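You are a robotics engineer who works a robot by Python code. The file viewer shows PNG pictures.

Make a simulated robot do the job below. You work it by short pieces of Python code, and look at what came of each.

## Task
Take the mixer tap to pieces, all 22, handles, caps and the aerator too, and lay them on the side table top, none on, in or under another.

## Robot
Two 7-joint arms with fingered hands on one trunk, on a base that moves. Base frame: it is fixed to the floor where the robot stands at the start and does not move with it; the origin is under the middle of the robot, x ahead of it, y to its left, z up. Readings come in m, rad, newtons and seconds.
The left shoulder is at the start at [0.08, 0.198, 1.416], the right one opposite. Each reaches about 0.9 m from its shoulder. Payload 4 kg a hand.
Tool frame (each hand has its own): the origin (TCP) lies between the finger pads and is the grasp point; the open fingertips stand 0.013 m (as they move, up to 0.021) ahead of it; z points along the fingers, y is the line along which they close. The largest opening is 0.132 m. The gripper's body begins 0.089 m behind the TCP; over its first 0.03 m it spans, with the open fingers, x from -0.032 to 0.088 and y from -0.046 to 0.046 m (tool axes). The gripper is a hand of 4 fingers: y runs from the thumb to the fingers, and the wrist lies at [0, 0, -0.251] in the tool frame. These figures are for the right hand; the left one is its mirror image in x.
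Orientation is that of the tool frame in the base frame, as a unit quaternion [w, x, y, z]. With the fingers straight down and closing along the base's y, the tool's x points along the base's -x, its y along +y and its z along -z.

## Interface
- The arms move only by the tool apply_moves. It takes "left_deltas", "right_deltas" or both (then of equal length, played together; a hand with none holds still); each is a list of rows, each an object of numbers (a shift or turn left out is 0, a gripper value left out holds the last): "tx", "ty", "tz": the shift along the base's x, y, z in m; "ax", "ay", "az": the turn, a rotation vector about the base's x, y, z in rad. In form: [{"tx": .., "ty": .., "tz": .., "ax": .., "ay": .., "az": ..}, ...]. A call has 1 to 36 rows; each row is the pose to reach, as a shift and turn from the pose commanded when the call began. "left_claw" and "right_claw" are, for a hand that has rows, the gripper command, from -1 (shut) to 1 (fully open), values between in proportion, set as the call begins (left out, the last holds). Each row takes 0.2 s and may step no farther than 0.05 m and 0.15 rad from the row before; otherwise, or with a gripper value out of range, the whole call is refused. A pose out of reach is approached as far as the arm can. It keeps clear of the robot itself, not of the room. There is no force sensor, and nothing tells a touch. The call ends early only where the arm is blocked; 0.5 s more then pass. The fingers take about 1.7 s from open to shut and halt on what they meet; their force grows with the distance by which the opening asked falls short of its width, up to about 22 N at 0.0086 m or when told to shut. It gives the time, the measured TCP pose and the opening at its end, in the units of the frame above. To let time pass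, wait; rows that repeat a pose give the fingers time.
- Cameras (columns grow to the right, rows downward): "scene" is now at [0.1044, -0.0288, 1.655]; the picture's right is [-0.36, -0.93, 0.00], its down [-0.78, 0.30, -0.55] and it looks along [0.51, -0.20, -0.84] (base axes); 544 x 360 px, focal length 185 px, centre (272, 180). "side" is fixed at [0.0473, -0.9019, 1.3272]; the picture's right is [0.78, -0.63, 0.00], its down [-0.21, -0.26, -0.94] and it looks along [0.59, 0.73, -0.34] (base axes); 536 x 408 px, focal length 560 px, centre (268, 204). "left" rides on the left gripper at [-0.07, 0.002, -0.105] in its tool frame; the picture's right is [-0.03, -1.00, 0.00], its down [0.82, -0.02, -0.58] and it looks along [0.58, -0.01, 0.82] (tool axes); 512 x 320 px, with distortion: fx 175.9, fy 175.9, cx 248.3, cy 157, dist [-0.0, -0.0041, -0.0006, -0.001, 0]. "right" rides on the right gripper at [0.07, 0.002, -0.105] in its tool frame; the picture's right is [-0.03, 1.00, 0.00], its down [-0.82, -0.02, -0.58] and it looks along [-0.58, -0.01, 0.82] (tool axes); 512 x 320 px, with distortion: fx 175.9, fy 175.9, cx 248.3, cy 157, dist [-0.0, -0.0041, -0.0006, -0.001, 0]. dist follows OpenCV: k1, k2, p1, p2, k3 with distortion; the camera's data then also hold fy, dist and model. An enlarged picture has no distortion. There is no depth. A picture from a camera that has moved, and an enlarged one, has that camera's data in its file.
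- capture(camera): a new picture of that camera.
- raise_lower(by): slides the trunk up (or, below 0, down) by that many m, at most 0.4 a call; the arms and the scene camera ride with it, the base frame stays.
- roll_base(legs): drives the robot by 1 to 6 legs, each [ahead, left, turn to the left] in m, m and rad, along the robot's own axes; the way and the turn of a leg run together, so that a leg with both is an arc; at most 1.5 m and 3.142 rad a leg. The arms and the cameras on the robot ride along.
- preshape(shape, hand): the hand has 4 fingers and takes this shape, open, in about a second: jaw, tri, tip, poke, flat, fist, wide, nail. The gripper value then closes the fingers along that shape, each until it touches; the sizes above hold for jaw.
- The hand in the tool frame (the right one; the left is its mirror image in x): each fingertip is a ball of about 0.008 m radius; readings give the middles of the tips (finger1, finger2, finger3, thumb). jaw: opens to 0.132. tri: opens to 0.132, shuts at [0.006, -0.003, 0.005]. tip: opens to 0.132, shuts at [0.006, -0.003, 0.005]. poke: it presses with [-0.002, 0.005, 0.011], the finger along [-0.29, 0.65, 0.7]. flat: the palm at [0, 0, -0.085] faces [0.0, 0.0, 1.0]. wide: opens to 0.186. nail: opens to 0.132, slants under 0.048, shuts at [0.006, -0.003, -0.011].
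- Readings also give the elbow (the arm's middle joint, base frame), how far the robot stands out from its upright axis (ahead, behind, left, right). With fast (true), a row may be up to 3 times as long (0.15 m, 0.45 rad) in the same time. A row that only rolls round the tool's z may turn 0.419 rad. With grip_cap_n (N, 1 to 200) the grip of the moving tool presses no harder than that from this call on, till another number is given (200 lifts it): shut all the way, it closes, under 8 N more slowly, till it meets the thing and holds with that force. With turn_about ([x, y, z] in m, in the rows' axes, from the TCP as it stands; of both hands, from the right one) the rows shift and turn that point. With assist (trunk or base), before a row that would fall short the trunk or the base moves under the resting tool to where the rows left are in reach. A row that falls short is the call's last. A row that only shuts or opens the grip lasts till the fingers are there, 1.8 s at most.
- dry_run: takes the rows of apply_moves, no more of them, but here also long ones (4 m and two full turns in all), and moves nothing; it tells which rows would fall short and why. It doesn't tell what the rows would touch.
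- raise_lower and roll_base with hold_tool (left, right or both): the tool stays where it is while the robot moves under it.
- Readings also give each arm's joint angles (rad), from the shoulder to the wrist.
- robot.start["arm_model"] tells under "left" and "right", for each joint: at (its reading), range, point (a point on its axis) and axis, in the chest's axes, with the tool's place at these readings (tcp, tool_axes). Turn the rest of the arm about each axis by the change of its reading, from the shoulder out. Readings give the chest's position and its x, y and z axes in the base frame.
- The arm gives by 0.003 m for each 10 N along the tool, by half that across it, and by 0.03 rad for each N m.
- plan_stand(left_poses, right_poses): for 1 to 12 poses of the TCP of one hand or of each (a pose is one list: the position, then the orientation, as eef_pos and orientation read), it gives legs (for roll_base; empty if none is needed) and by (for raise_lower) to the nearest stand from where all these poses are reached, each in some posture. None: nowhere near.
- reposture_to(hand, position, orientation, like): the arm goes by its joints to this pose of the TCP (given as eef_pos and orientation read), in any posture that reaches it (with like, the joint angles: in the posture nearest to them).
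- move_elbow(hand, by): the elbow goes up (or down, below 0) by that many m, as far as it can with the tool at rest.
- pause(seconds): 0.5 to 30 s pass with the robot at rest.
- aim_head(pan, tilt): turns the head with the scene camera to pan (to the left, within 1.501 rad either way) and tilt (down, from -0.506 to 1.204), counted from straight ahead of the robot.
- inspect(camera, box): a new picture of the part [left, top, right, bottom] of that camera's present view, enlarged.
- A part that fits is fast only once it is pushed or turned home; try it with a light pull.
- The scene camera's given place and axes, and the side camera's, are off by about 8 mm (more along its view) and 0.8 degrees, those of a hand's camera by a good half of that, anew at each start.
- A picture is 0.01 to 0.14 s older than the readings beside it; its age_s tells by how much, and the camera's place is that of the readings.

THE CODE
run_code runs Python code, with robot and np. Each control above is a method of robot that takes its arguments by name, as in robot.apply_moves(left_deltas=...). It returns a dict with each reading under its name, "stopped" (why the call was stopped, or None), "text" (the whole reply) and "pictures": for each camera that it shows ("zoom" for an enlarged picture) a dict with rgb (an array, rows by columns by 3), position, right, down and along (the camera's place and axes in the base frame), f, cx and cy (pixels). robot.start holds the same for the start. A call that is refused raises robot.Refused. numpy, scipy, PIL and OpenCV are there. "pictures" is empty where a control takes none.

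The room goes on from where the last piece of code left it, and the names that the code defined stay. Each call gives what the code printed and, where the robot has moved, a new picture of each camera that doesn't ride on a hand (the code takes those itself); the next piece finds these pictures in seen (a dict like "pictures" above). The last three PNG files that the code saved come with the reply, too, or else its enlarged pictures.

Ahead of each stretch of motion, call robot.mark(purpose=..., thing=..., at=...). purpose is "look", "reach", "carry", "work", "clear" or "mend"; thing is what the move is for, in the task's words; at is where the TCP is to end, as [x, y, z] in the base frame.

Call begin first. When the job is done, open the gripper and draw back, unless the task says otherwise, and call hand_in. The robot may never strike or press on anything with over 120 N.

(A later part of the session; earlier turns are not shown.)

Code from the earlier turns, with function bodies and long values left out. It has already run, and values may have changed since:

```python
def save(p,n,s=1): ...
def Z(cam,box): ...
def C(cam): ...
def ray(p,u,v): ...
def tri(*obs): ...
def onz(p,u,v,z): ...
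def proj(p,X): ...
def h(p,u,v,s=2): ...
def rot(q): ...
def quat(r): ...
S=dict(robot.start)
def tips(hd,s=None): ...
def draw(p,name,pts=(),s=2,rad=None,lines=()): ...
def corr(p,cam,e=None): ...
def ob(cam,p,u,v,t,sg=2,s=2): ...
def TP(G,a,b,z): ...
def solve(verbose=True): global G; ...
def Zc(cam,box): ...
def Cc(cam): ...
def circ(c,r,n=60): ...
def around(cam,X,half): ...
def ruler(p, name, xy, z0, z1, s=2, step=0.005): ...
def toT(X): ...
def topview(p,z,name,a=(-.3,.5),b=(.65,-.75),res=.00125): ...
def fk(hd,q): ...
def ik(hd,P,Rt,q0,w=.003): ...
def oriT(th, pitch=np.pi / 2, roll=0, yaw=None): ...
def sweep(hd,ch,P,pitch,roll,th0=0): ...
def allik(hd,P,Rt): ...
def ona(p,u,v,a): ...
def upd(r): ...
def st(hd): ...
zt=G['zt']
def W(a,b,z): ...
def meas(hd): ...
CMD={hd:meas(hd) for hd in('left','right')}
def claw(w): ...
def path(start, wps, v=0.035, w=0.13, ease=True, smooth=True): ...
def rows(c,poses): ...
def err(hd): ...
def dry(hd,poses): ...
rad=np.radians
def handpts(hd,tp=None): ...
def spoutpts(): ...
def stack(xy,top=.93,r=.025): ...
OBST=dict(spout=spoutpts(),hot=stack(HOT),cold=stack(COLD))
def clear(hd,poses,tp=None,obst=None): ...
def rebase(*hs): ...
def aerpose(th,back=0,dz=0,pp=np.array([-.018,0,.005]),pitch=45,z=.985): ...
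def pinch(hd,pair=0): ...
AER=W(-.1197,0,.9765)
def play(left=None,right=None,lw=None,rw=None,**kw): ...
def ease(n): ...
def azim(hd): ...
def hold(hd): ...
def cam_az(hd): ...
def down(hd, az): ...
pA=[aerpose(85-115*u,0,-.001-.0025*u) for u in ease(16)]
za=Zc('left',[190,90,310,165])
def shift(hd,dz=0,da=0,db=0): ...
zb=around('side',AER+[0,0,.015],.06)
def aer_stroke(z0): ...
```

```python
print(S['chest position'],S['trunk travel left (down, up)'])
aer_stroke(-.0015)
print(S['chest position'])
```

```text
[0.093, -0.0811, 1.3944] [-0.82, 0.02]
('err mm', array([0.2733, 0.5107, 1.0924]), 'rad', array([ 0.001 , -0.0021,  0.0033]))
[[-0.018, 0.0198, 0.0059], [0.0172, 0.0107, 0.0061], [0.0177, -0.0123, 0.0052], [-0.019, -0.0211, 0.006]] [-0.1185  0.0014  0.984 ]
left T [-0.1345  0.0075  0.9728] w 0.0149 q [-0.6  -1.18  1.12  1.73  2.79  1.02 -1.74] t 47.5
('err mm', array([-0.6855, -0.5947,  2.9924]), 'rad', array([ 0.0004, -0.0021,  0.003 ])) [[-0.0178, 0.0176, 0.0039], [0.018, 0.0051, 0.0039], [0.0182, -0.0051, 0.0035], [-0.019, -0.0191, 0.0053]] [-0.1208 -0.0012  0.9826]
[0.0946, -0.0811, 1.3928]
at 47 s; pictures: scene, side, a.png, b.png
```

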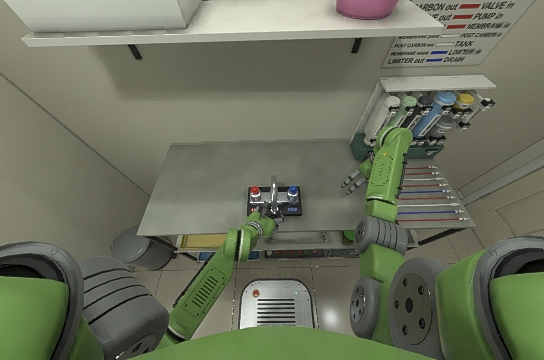

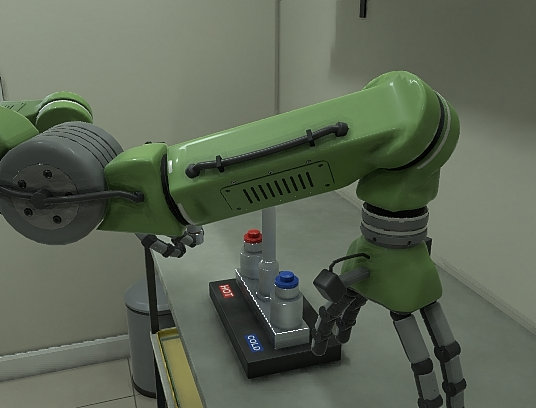

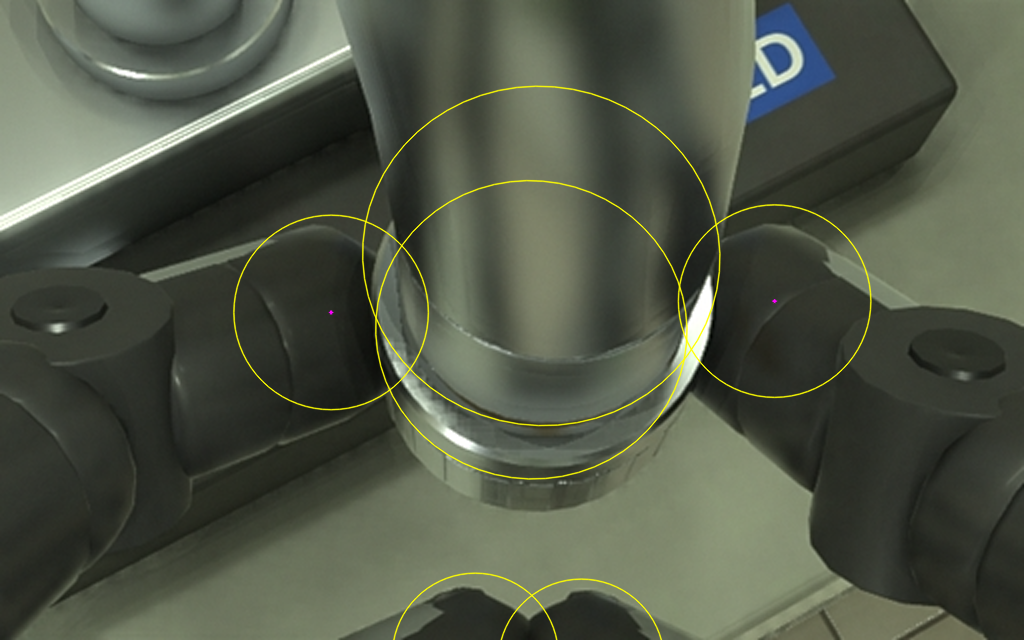

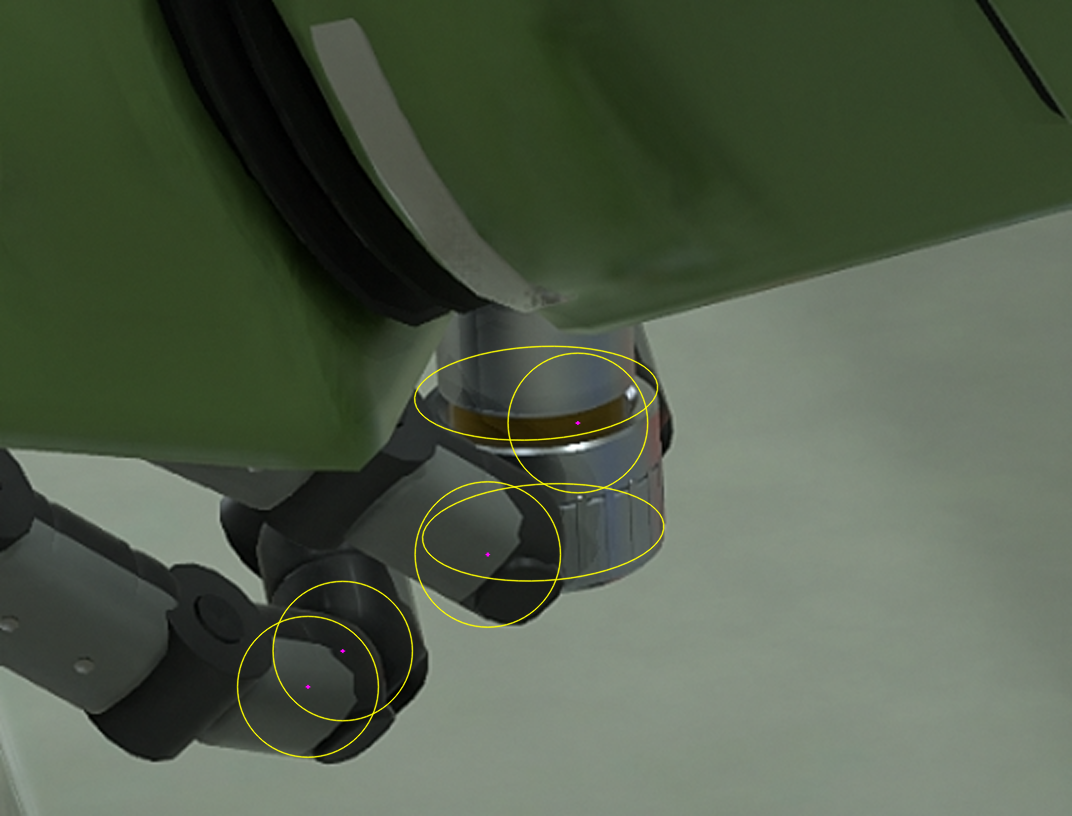

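```python
aer_stroke(-.002)
print(S['chest position'])
```

```text
('err mm', array([-0.6505,  1.2224,  0.4924]), 'rad', array([ 0.0026, -0.0033,  0.0013]))
[[-0.0177, 0.0198, 0.0054], [0.0184, 0.0136, 0.0053], [0.0184, -0.0098, 0.0056], [-0.0191, -0.0216, 0.0051]] [-0.1197  0.0013  0.984 ]
left T [-0.1331  0.0088  0.9726] w 0.0142 q [-0.6  -1.18  1.12  1.74  2.79  1.02 -1.74] t 57.1
('err mm', array([0.6413, 0.6779, 3.2924]), 'rad', array([-0.0045, -0.0056, -0.001 ])) [[-0.0176, 0.0179, 0.0044], [0.0178, 0.0062, 0.0047], [0.0176, -0.0035, 0.0051], [-0.0186, -0.0192, 0.0048]] [-0.1196  0.0002  0.9823]
[0.0932, -0.0802, 1.389]
at 57 s; pictures: scene, side, a.png, b.png
```

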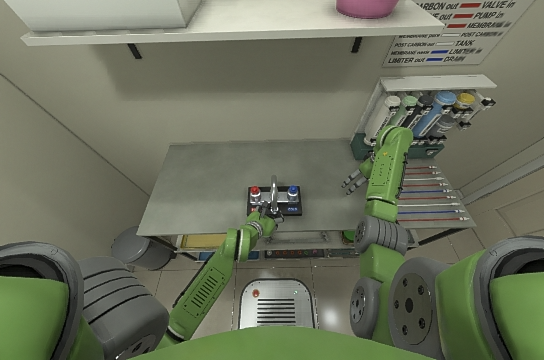

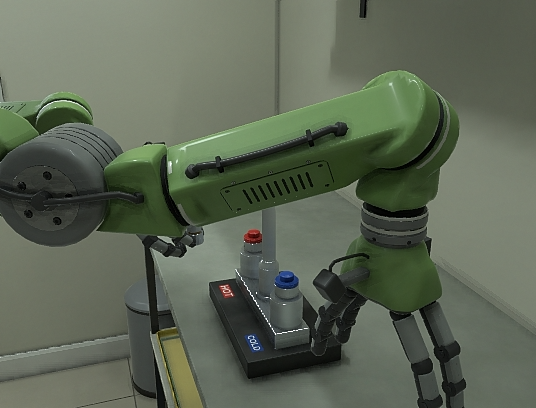

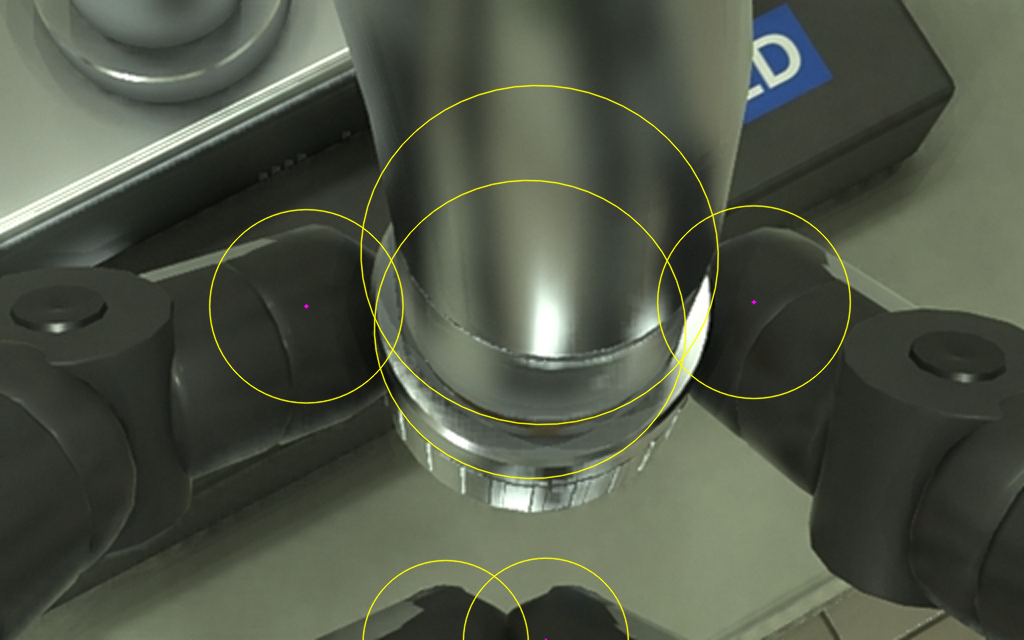

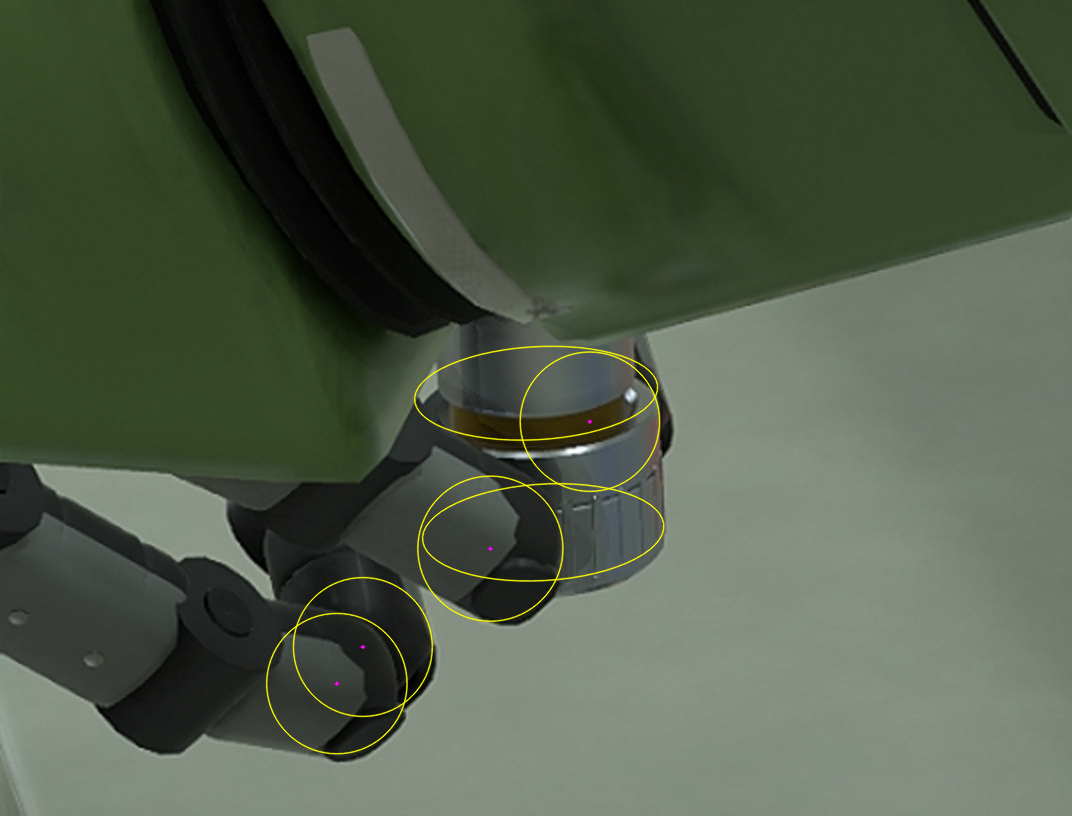

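```python
aer_stroke(-.0025)
print(S['chest position'])
```

```text
('err mm', array([-1.3258,  0.2055,  1.0924]), 'rad', array([-0.0051, -0.0007,  0.0034]))
[[-0.0185, 0.0207, 0.0055], [0.0184, 0.0098, 0.0066], [0.0179, -0.0053, 0.0062], [-0.018, -0.021, 0.0058]] [-0.1193 -0.0001  0.9826]
left T [-0.1347  0.0083  0.9714] w 0.0145 q [-0.6  -1.18  1.11  1.73  2.8   1.02 -1.75] t 67.1
('err mm', array([-0.8846,  0.1865,  2.5924]), 'rad', array([-0.0014, -0.0051, -0.0023])) [[-0.0175, 0.0183, 0.0041], [0.0182, 0.0066, 0.0041], [0.0183, -0.0039, 0.0046], [-0.0188, -0.0195, 0.005]] [-0.1211 -0.0003  0.9811]
[0.0944, -0.0815, 1.3911]
at 67 s; pictures: scene, side, a.png, b.png
```

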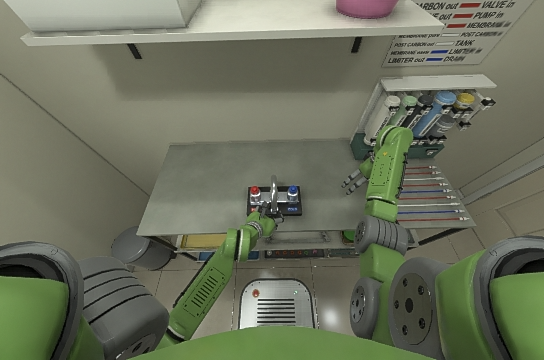

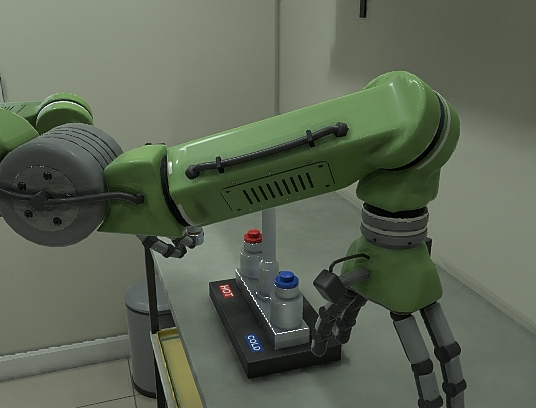

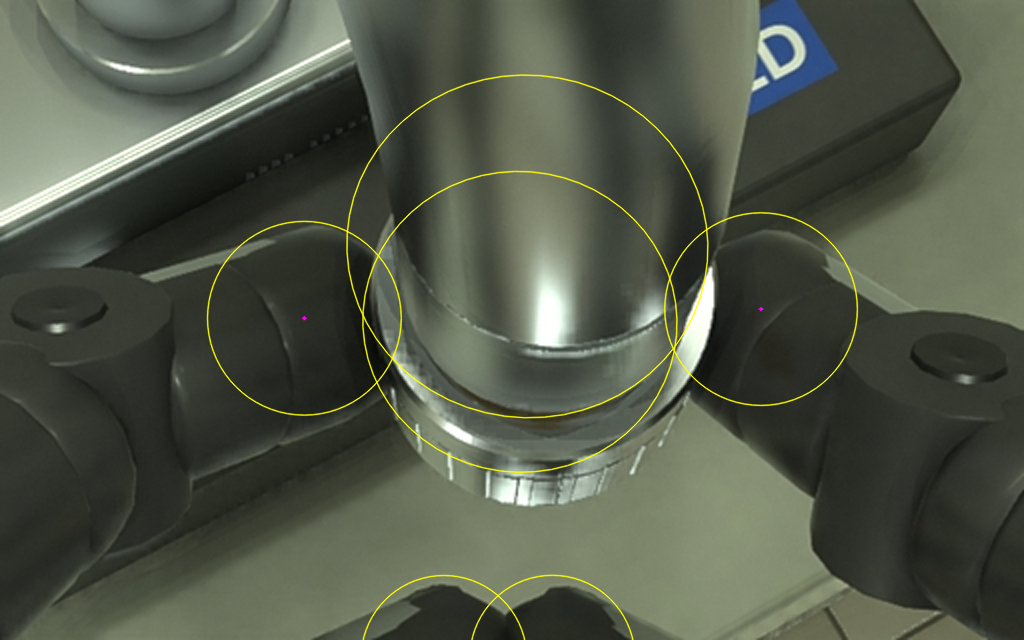

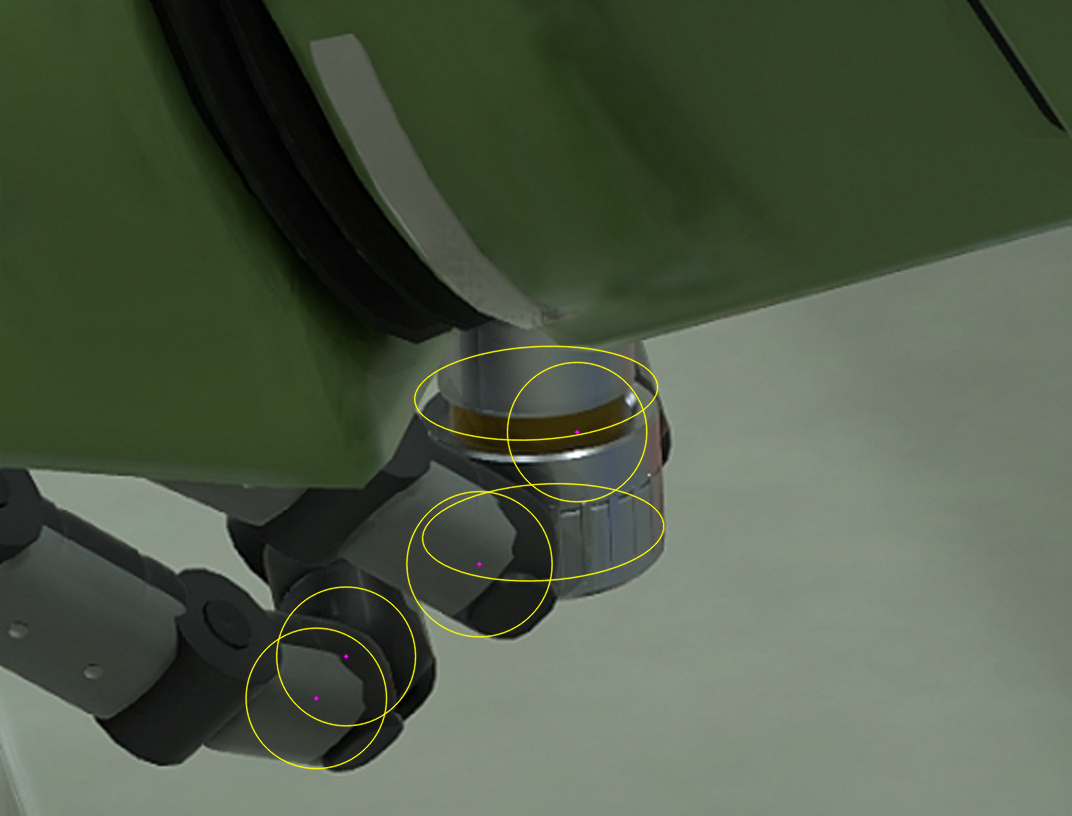

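```python
aer_stroke(-.0028)
print(S['chest position'])
```

```text
('err mm', array([0.7222, 1.0091, 0.4924]), 'rad', array([ 0.0023, -0.0022,  0.0065]))
[[-0.0176, 0.0204, 0.0054], [0.018, 0.0055, 0.0046], [0.0182, -0.0108, 0.0057], [-0.0192, -0.0207, 0.0057]] [-0.1194  0.0018  0.9818]
left T [-0.1341  0.0071  0.9706] w 0.0141 q [-0.6  -1.18  1.12  1.73  2.79  1.03 -1.74] t 76.8
('err mm', array([-0.3167, -0.9871,  2.0924]), 'rad', array([-0.0009, -0.0065,  0.0012])) [[-0.0178, 0.0184, 0.0051], [0.0183, 0.0042, 0.0038], [0.0178, -0.0075, 0.0041], [-0.0191, -0.0186, 0.0043]] [-0.12   -0.0011  0.9804]
[0.0941, -0.0792, 1.3915]
at 77 s; pictures: scene, side, a.png, b.png
```

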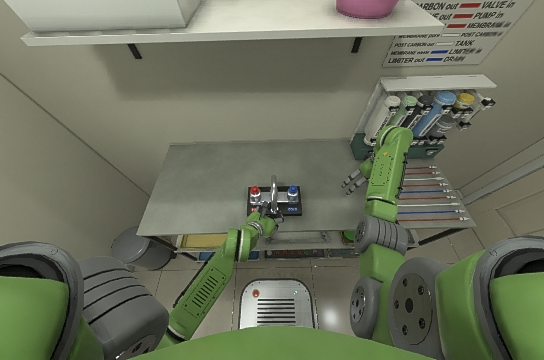

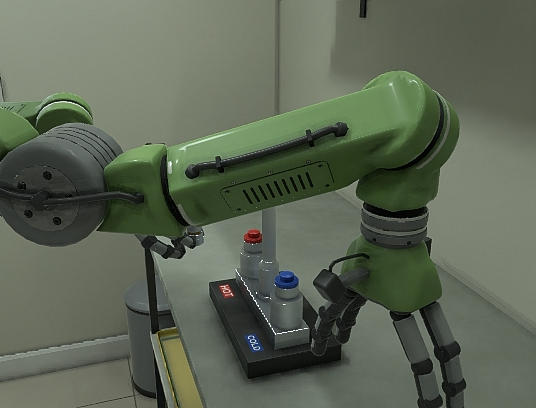

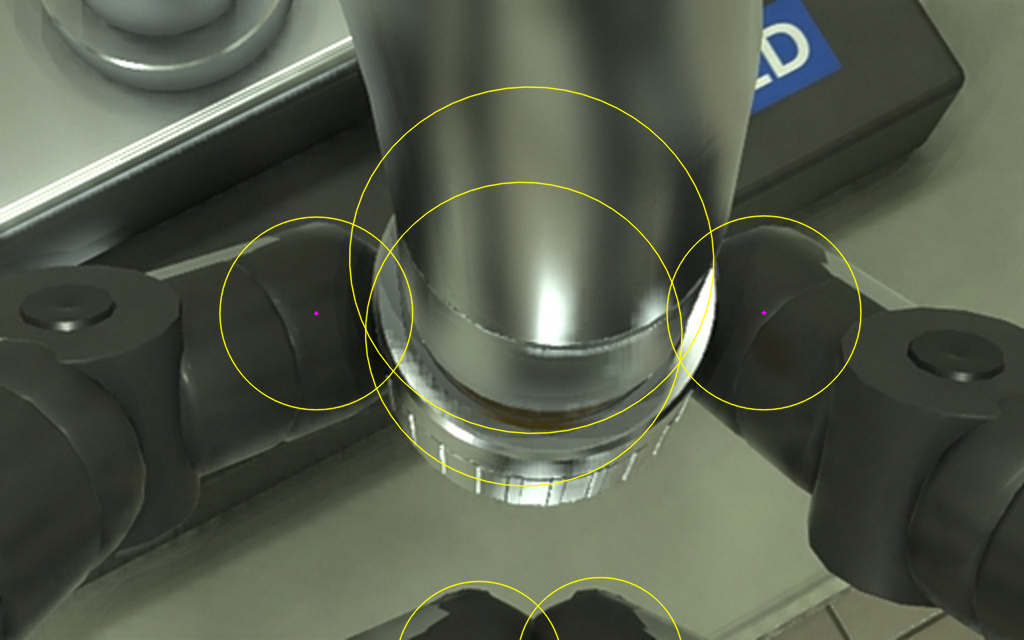

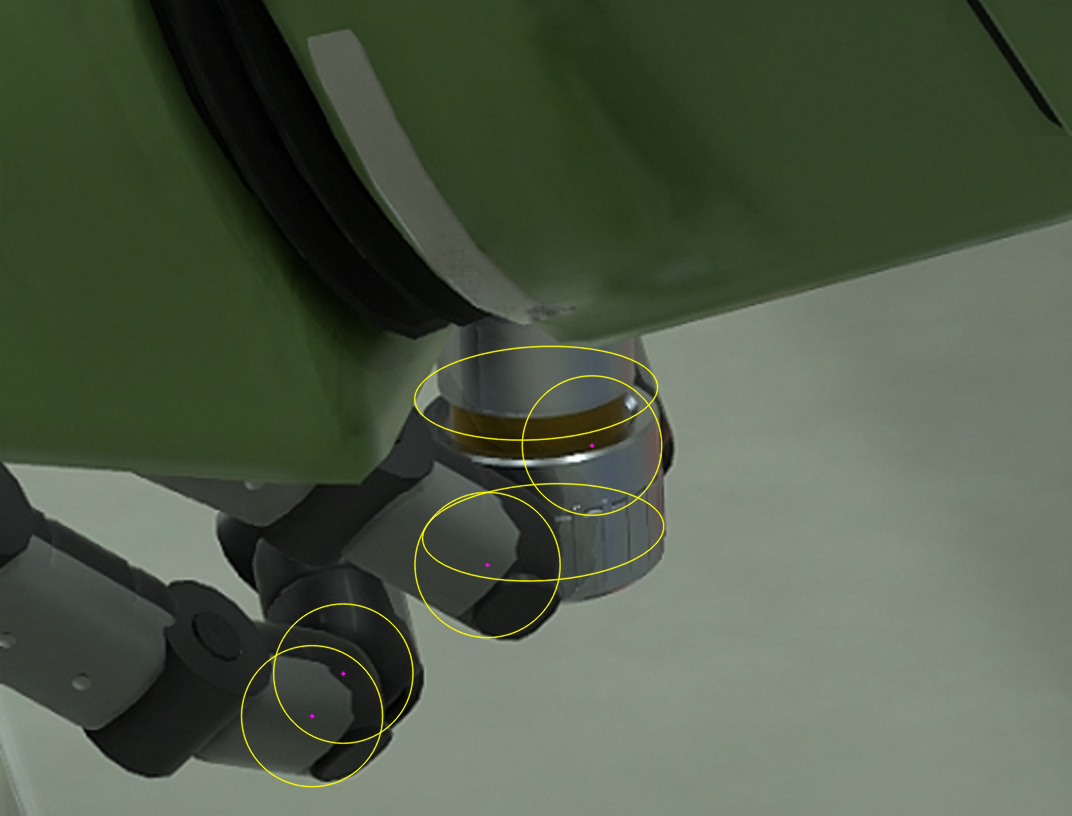

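```python
aer_stroke(-.0035)
```

```text
('err mm', array([-0.422 , -0.7289,  0.4924]), 'rad', array([-0.0011,  0.0027,  0.0006]))
[[-0.0179, 0.0213, 0.0048], [0.0177, 0.006, 0.0058], [0.0178, -0.0093, 0.0067], [-0.0178, -0.0221, 0.0058]] [-0.1195 -0.0007  0.9816]
left T [-0.1331  0.0089  0.9705] w 0.0146 q [-0.6  -1.18  1.11  1.72  2.8   1.   -1.73] t 86.9
('err mm', array([0.6979, 0.8075, 2.6924]), 'rad', array([-0.0076, -0.0041,  0.0016])) [[-0.0184, 0.0176, 0.0045], [0.0189, 0.0043, 0.0047], [0.0178, -0.0069, 0.0052], [-0.019, -0.0189, 0.0057]] [-0.1189  0.      0.9803]
at 87 s; pictures: scene, side, a.png, b.png
```

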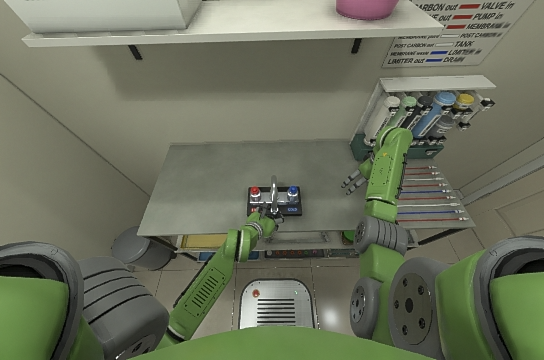

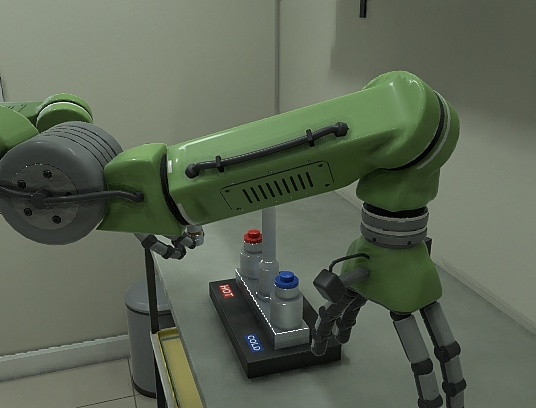

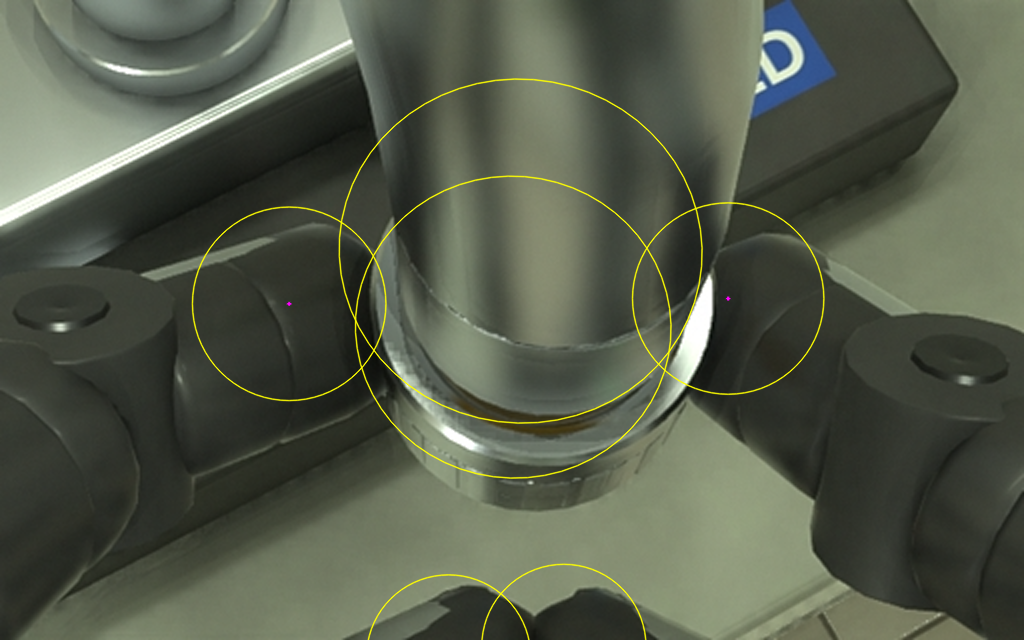

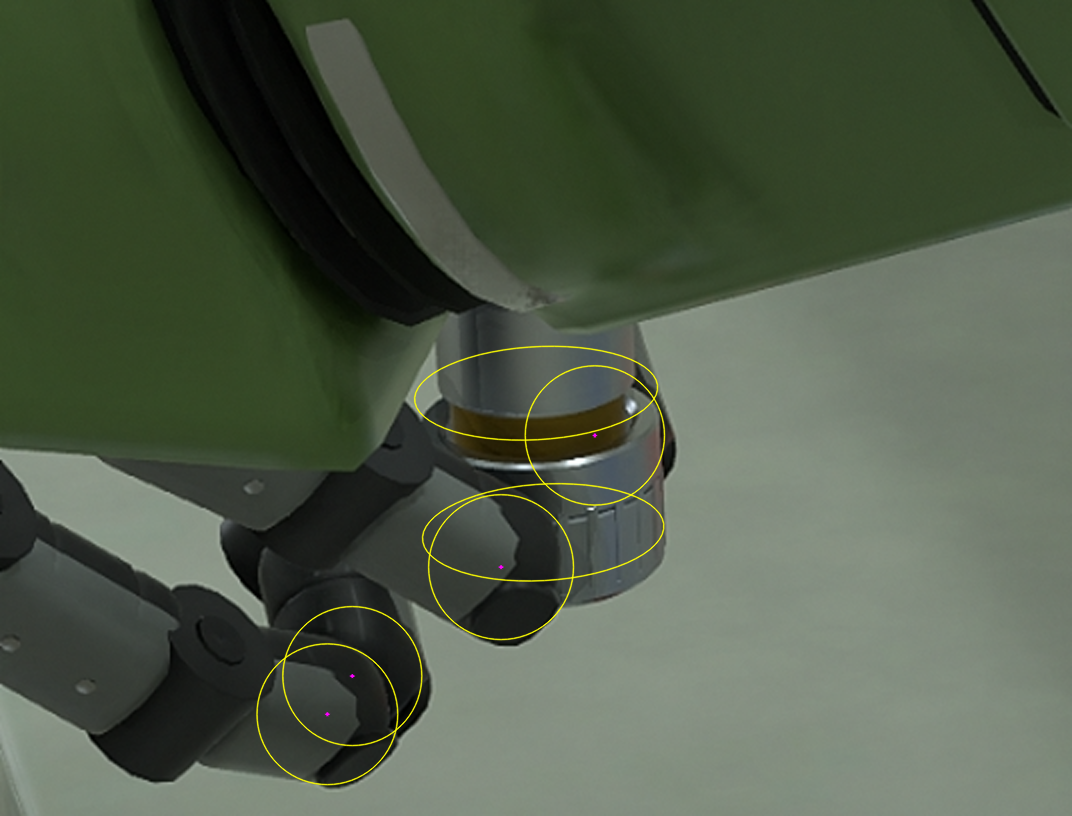

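```python
aer_stroke(-.004)
```

```text
('err mm', array([0.4029, 0.4541, 0.0924]), 'rad', array([-0.0022,  0.0002,  0.0073]))
[[-0.0184, 0.0201, 0.0056], [0.0176, 0.0108, 0.0049], [0.0176, -0.01, 0.0048], [-0.0188, -0.0201, 0.0059]] [-0.1195  0.0016  0.9809]
left T [-0.1339  0.0084  0.9713] w 0.0148 q [-0.61 -1.18  1.12  1.72  2.79  1.02 -1.73] t 96.5
('err mm', array([-0.0669,  0.2926,  3.9924]), 'rad', array([-0.0011, -0.0035,  0.005 ])) [[-0.0176, 0.0191, 0.0056], [0.0179, 0.0064, 0.004], [0.0187, -0.0046, 0.0034], [-0.019, -0.0188, 0.0055]] [-0.1192  0.0002  0.9804]
at 96 s; pictures: scene, side, a.png, b.png
```

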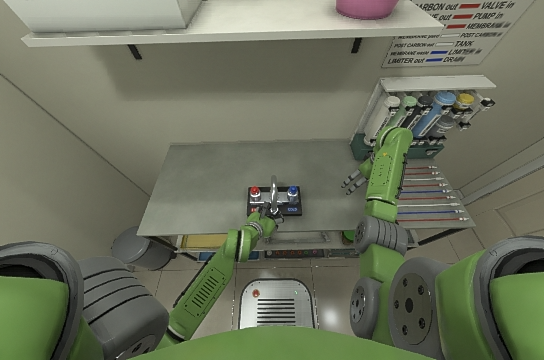

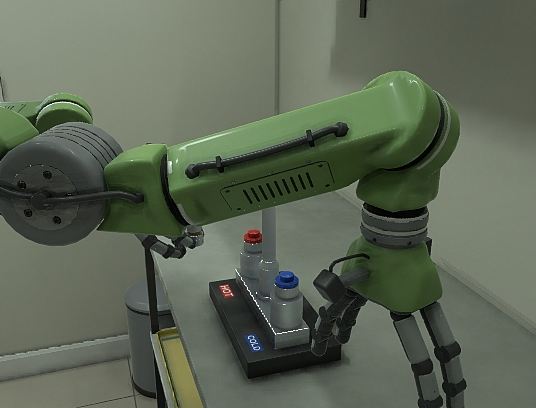

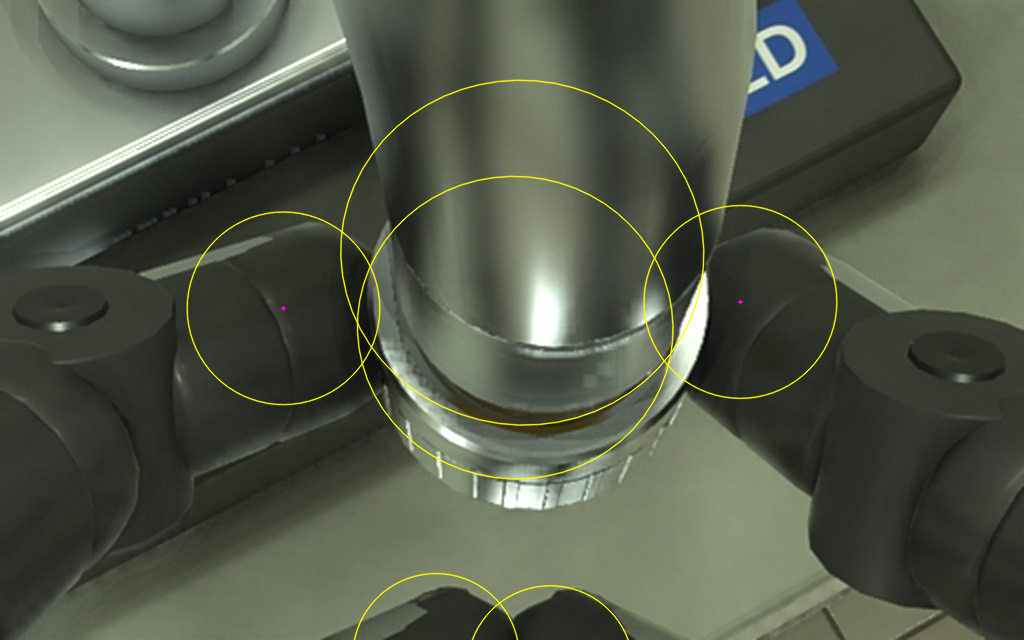

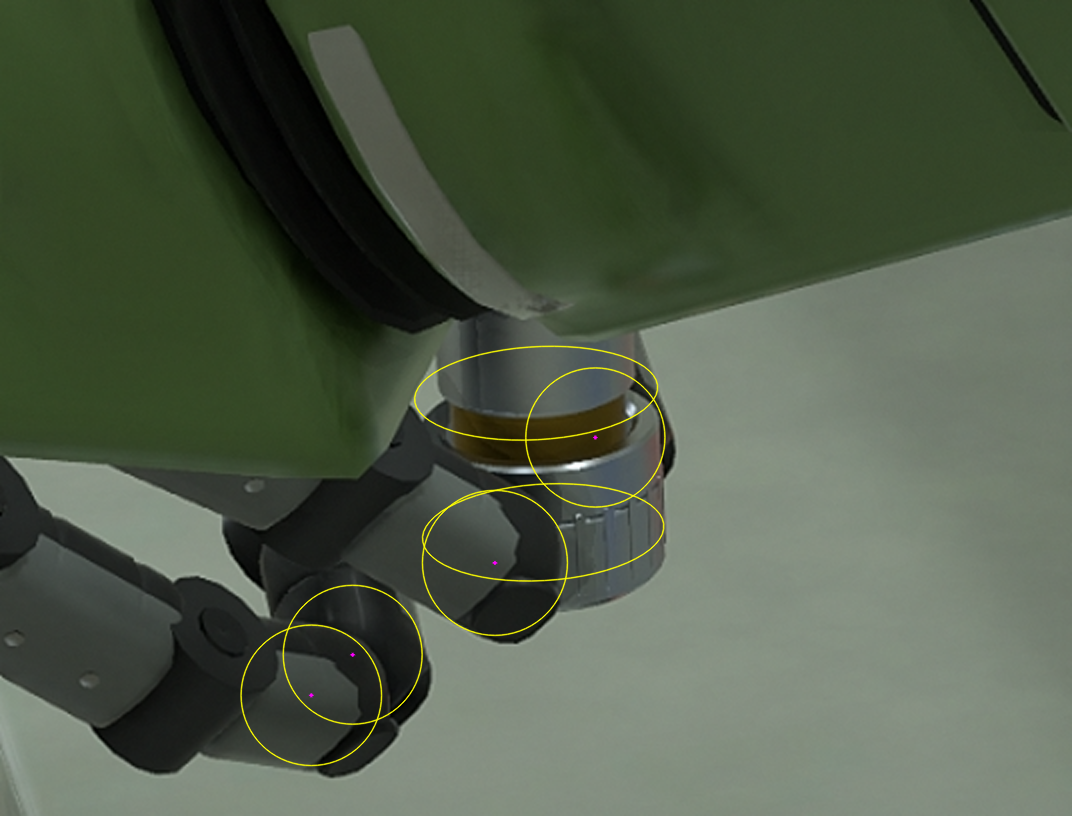

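```python
aer_stroke(-.0045)
```

```text
('err mm', array([ 1.8251, -0.7066,  1.4924]), 'rad', array([0.0018, 0.0036, 0.0044]))
[[-0.0178, 0.0212, 0.0061], [0.0189, 0.0104, 0.0061], [0.0179, -0.0062, 0.0065], [-0.0193, -0.0197, 0.0052]] [-0.1184  0.0002  0.9819]
left T [-0.1341  0.0092  0.9703] w 0.0123 q [-0.6  -1.18  1.12  1.72  2.79  1.   -1.73] t 106.1
('err mm', array([-0.3591,  1.0373,  3.4924]), 'rad', array([-0.002 , -0.0089,  0.0007])) [[-0.0178, 0.0172, 0.0048], [0.0187, 0.0067, 0.0052], [0.0182, -0.0041, 0.0053], [-0.0192, -0.0193, 0.0054]] [-0.1203 -0.0001  0.9799]
at 106 s; pictures: scene, side, a.png, b.png
```

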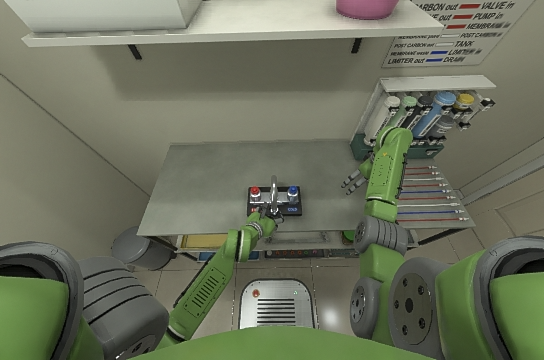

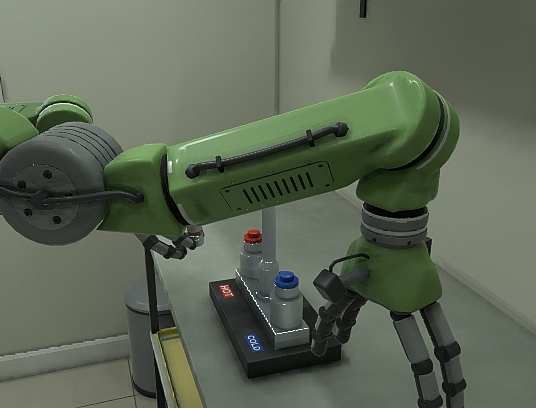

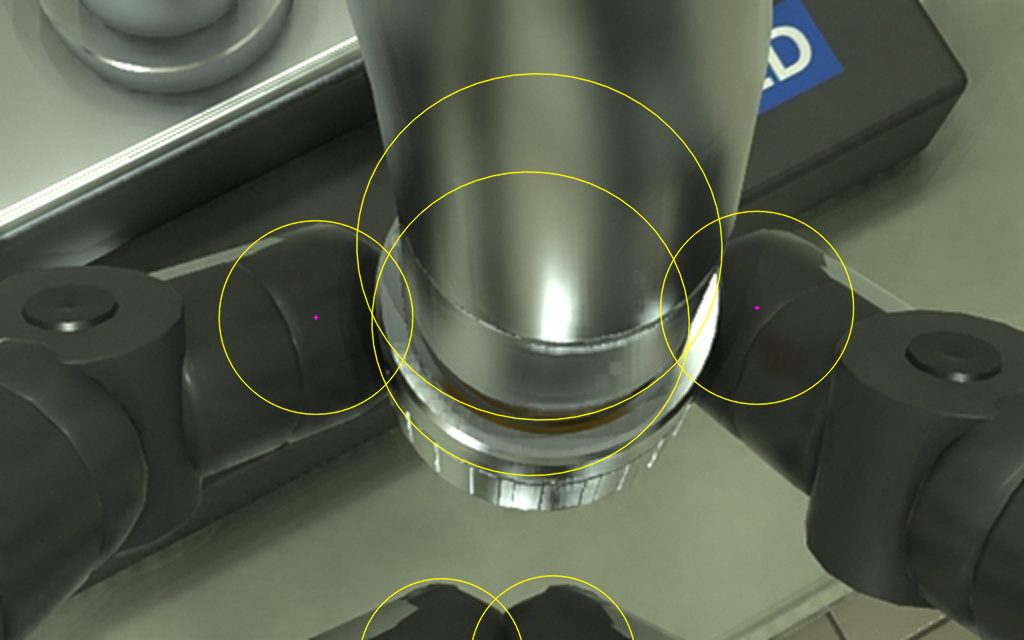

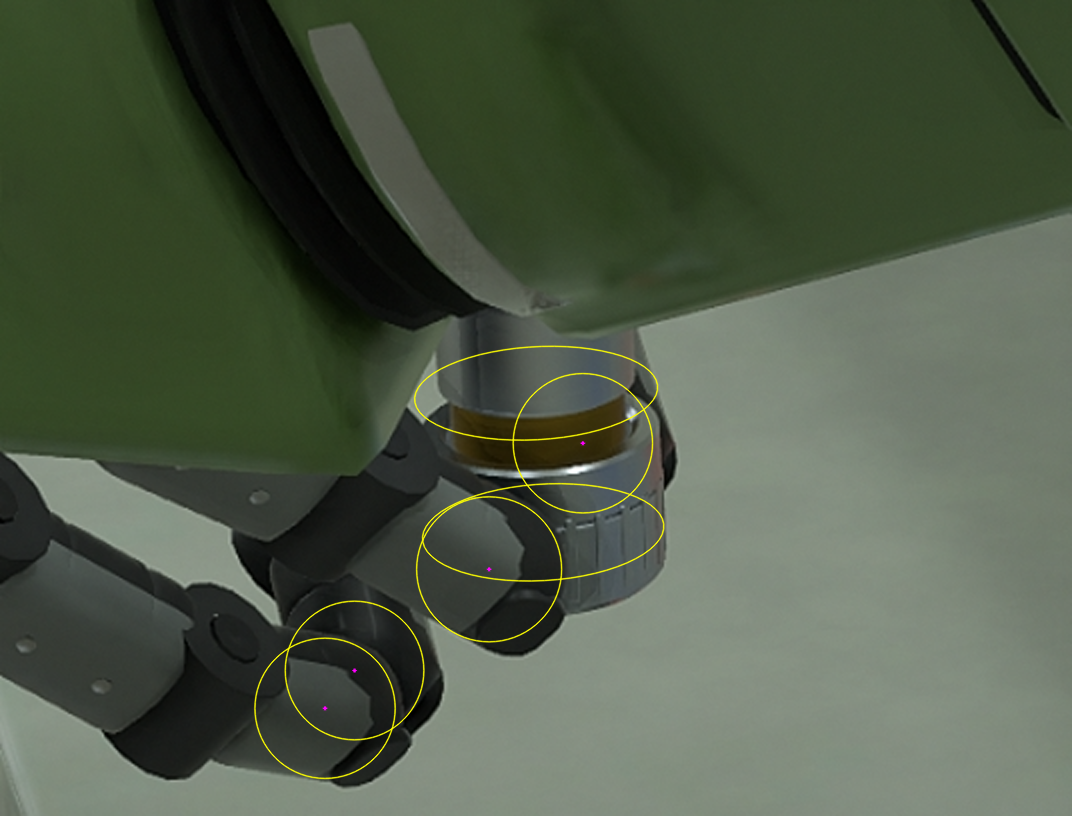

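```python
def rim():
    zb=around('side',AER+[0,0,.015],.06);g=zb['rgb'].astype(float)[:,:,2]
    pr_=g[205:290,280:294].mean(1);return (205+pr_.argmax())*2,zb
y0,zb=rim();print(y0)
z0=-.005
for k in range(3):
    aer_stroke(z0);y1,zb=rim();e=err('left')[1][2];print('rim',y1,'lag',e)
    if not(1<=y1-y0<=7) or e<1.5: break
    y0=y1;z0-=.0005
```

```text
470
('err mm', array([-1.6086, -0.4425,  1.8924]), 'rad', array([ 0.0042, -0.0023,  0.002 ]))
[[-0.0176, 0.0212, 0.0059], [0.0175, 0.0082, 0.006], [0.0181, -0.0061, 0.0059], [-0.0192, -0.0219, 0.0048]] [-0.1205 -0.0001  0.9821]
left T [-0.1333  0.0104  0.9668] w 0.014 q [-0.58 -1.18  1.12  1.71  2.82  1.01 -1.76] t 115.8
('err mm', array([0.4658, 2.2203, 0.4924]), 'rad', array([ 0.0009,  0.0058, -0.0014])) [[-0.0179, 0.0171, 0.0054], [0.0178, 0.0074, 0.0053], [0.0185, -0.004, 0.0052], [-0.0184, -0.0191, 0.0044]] [-0.1197  0.0013  0.9761]
rim 504 lag 0.49238815542507197
at 116 s; pictures: scene, side, a.png, b.png
```

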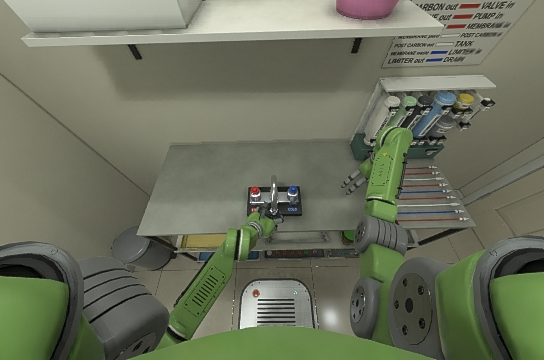

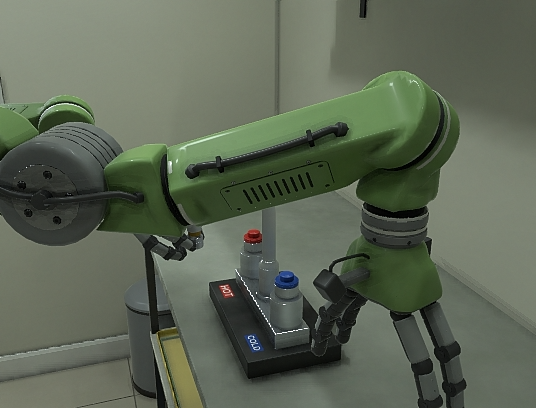

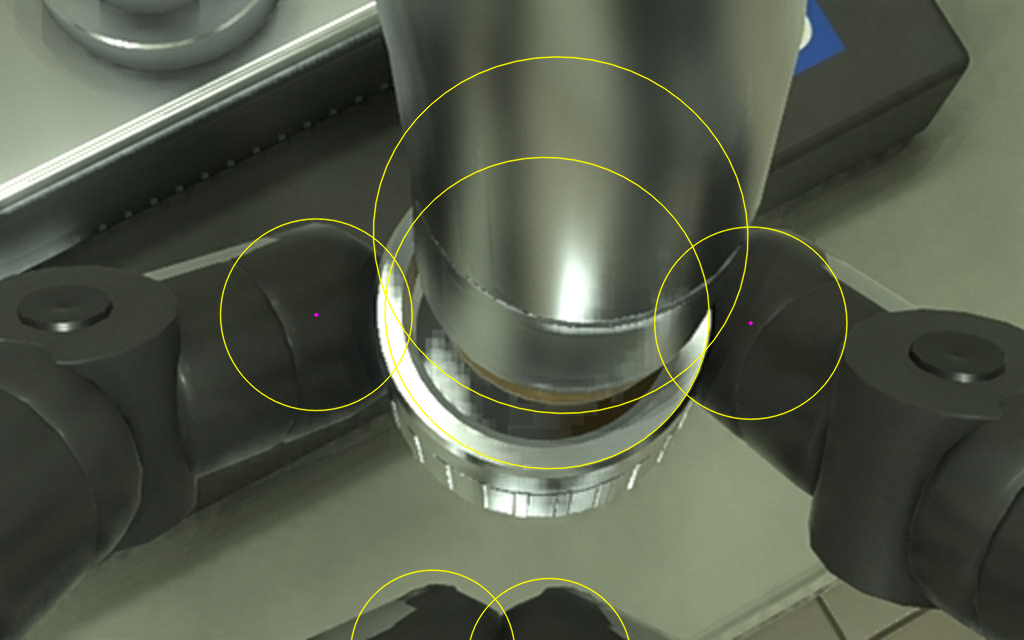

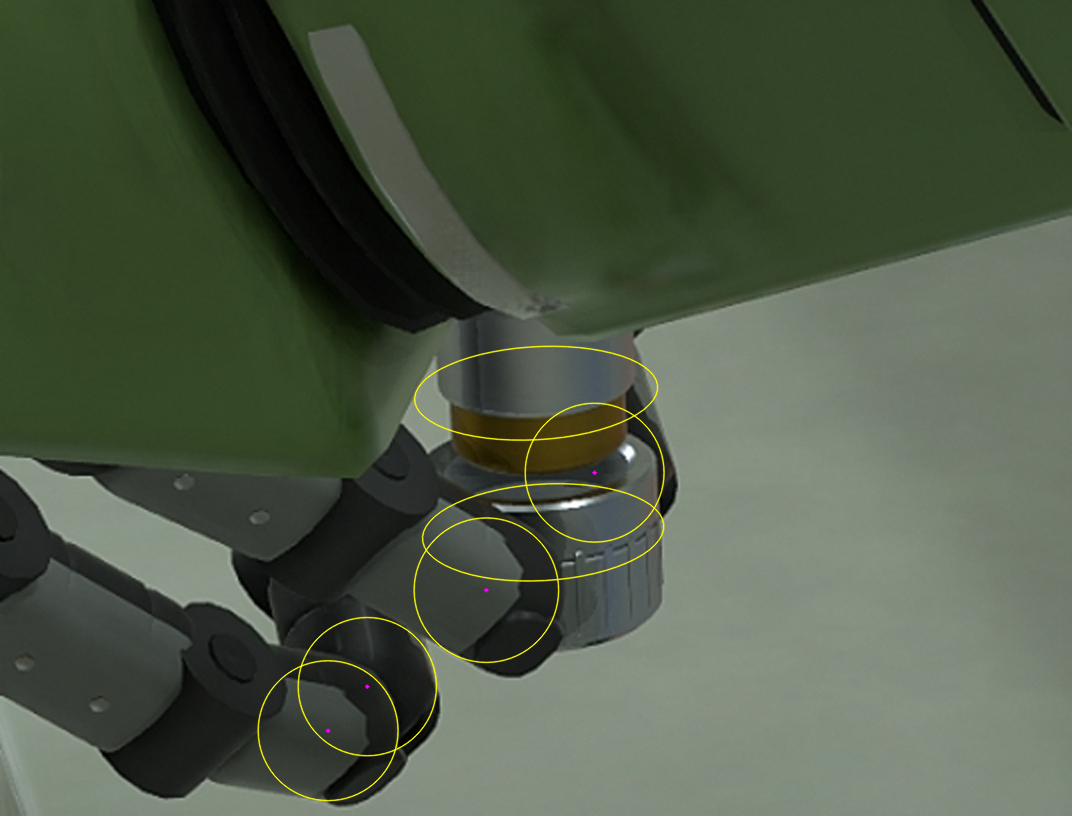

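```python
def ppose(X,Q,pp): return np.array(X)-Q.apply(pp),Q
PL=np.array([-.018,0,.005]);PR=np.array([.018,0,.005])
Qa=oriT(rad(30),rad(81),np.pi)
tgt=W(.06,.35,zt+.0165)
pC=path(CMD['left'],[ppose(W(-.122,.004,.955),oriT(rad(-22),rad(46),np.pi),PL),ppose(W(-.12,.12,.95),oriT(rad(10),rad(55),np.pi),PL),ppose(W(-.02,.29,.90),oriT(rad(28),rad(74),np.pi),PL),ppose(tgt+[0,0,.03],Qa,PL)])
pC+=path(pC[-1],[ppose(tgt,Qa,PL)],v=.012)
print(len(pC),clear('left',pC,obst=dict(h=OBST['hot'],s=OBST['spout'][:-6])));dry('left',pC)
```

```text
20 [25 24 21 19 33 55 84 93 97 96 88 78 67 54 39 33 27 17  7  3]
every row is in reach
left fingertips at the last pose, as now bent (base frame): [[0.753, 0.055, 0.821], [0.72, 0.039, 0.816], [0.721, 0.028, 0.816], [0.76, 0.019, 0.821]]
at 116 s; pictures: scene, side
```

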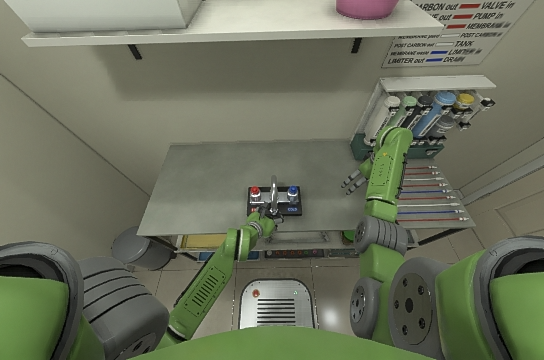

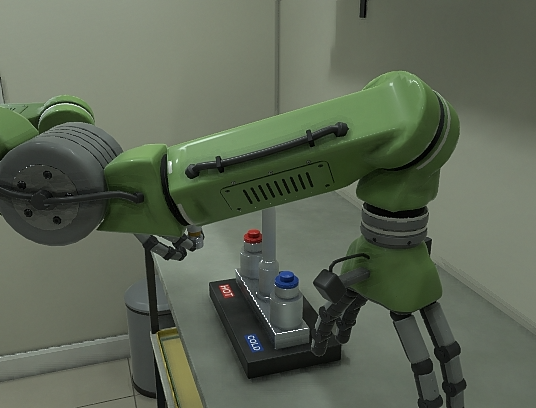

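```python
robot.mark(purpose='carry',thing='aerator',at=[float(a) for a in pC[-1][0]])
play(left=pC)
st('left');print(err('left'),S['left_fingertips'],toT(pinch('left')),S['chest position'])
za=Zc('left',[170,70,330,170]);draw(za,'a.png',tips('left'),rad=.008)
zb=around('side',tgt,.08);draw(zb,'b.png',tips('left'),rad=.008)
zc=around('scene',tgt,.12);draw(zc,'c.png',tips('left'),rad=.008)
```

```text
left T [0.0435 0.3442 0.8244] w 0.0139 q [ 0.28  0.05  0.83  0.58  2.64  1.55 -1.77] t 120.6
('err mm', array([-0.3766,  3.506 ,  1.3641]), 'rad', array([0.0021, 0.0006, 0.0011])) [[-0.0179, 0.0171, 0.0054], [0.0178, 0.0074, 0.0053], [0.0185, -0.004, 0.0052], [-0.0179, -0.0177, 0.0045]] [0.0597 0.3532 0.8223] [0.0959, -0.0813, 1.3928]
at 121 s; pictures: scene, side, a.png, b.png, c.png
```

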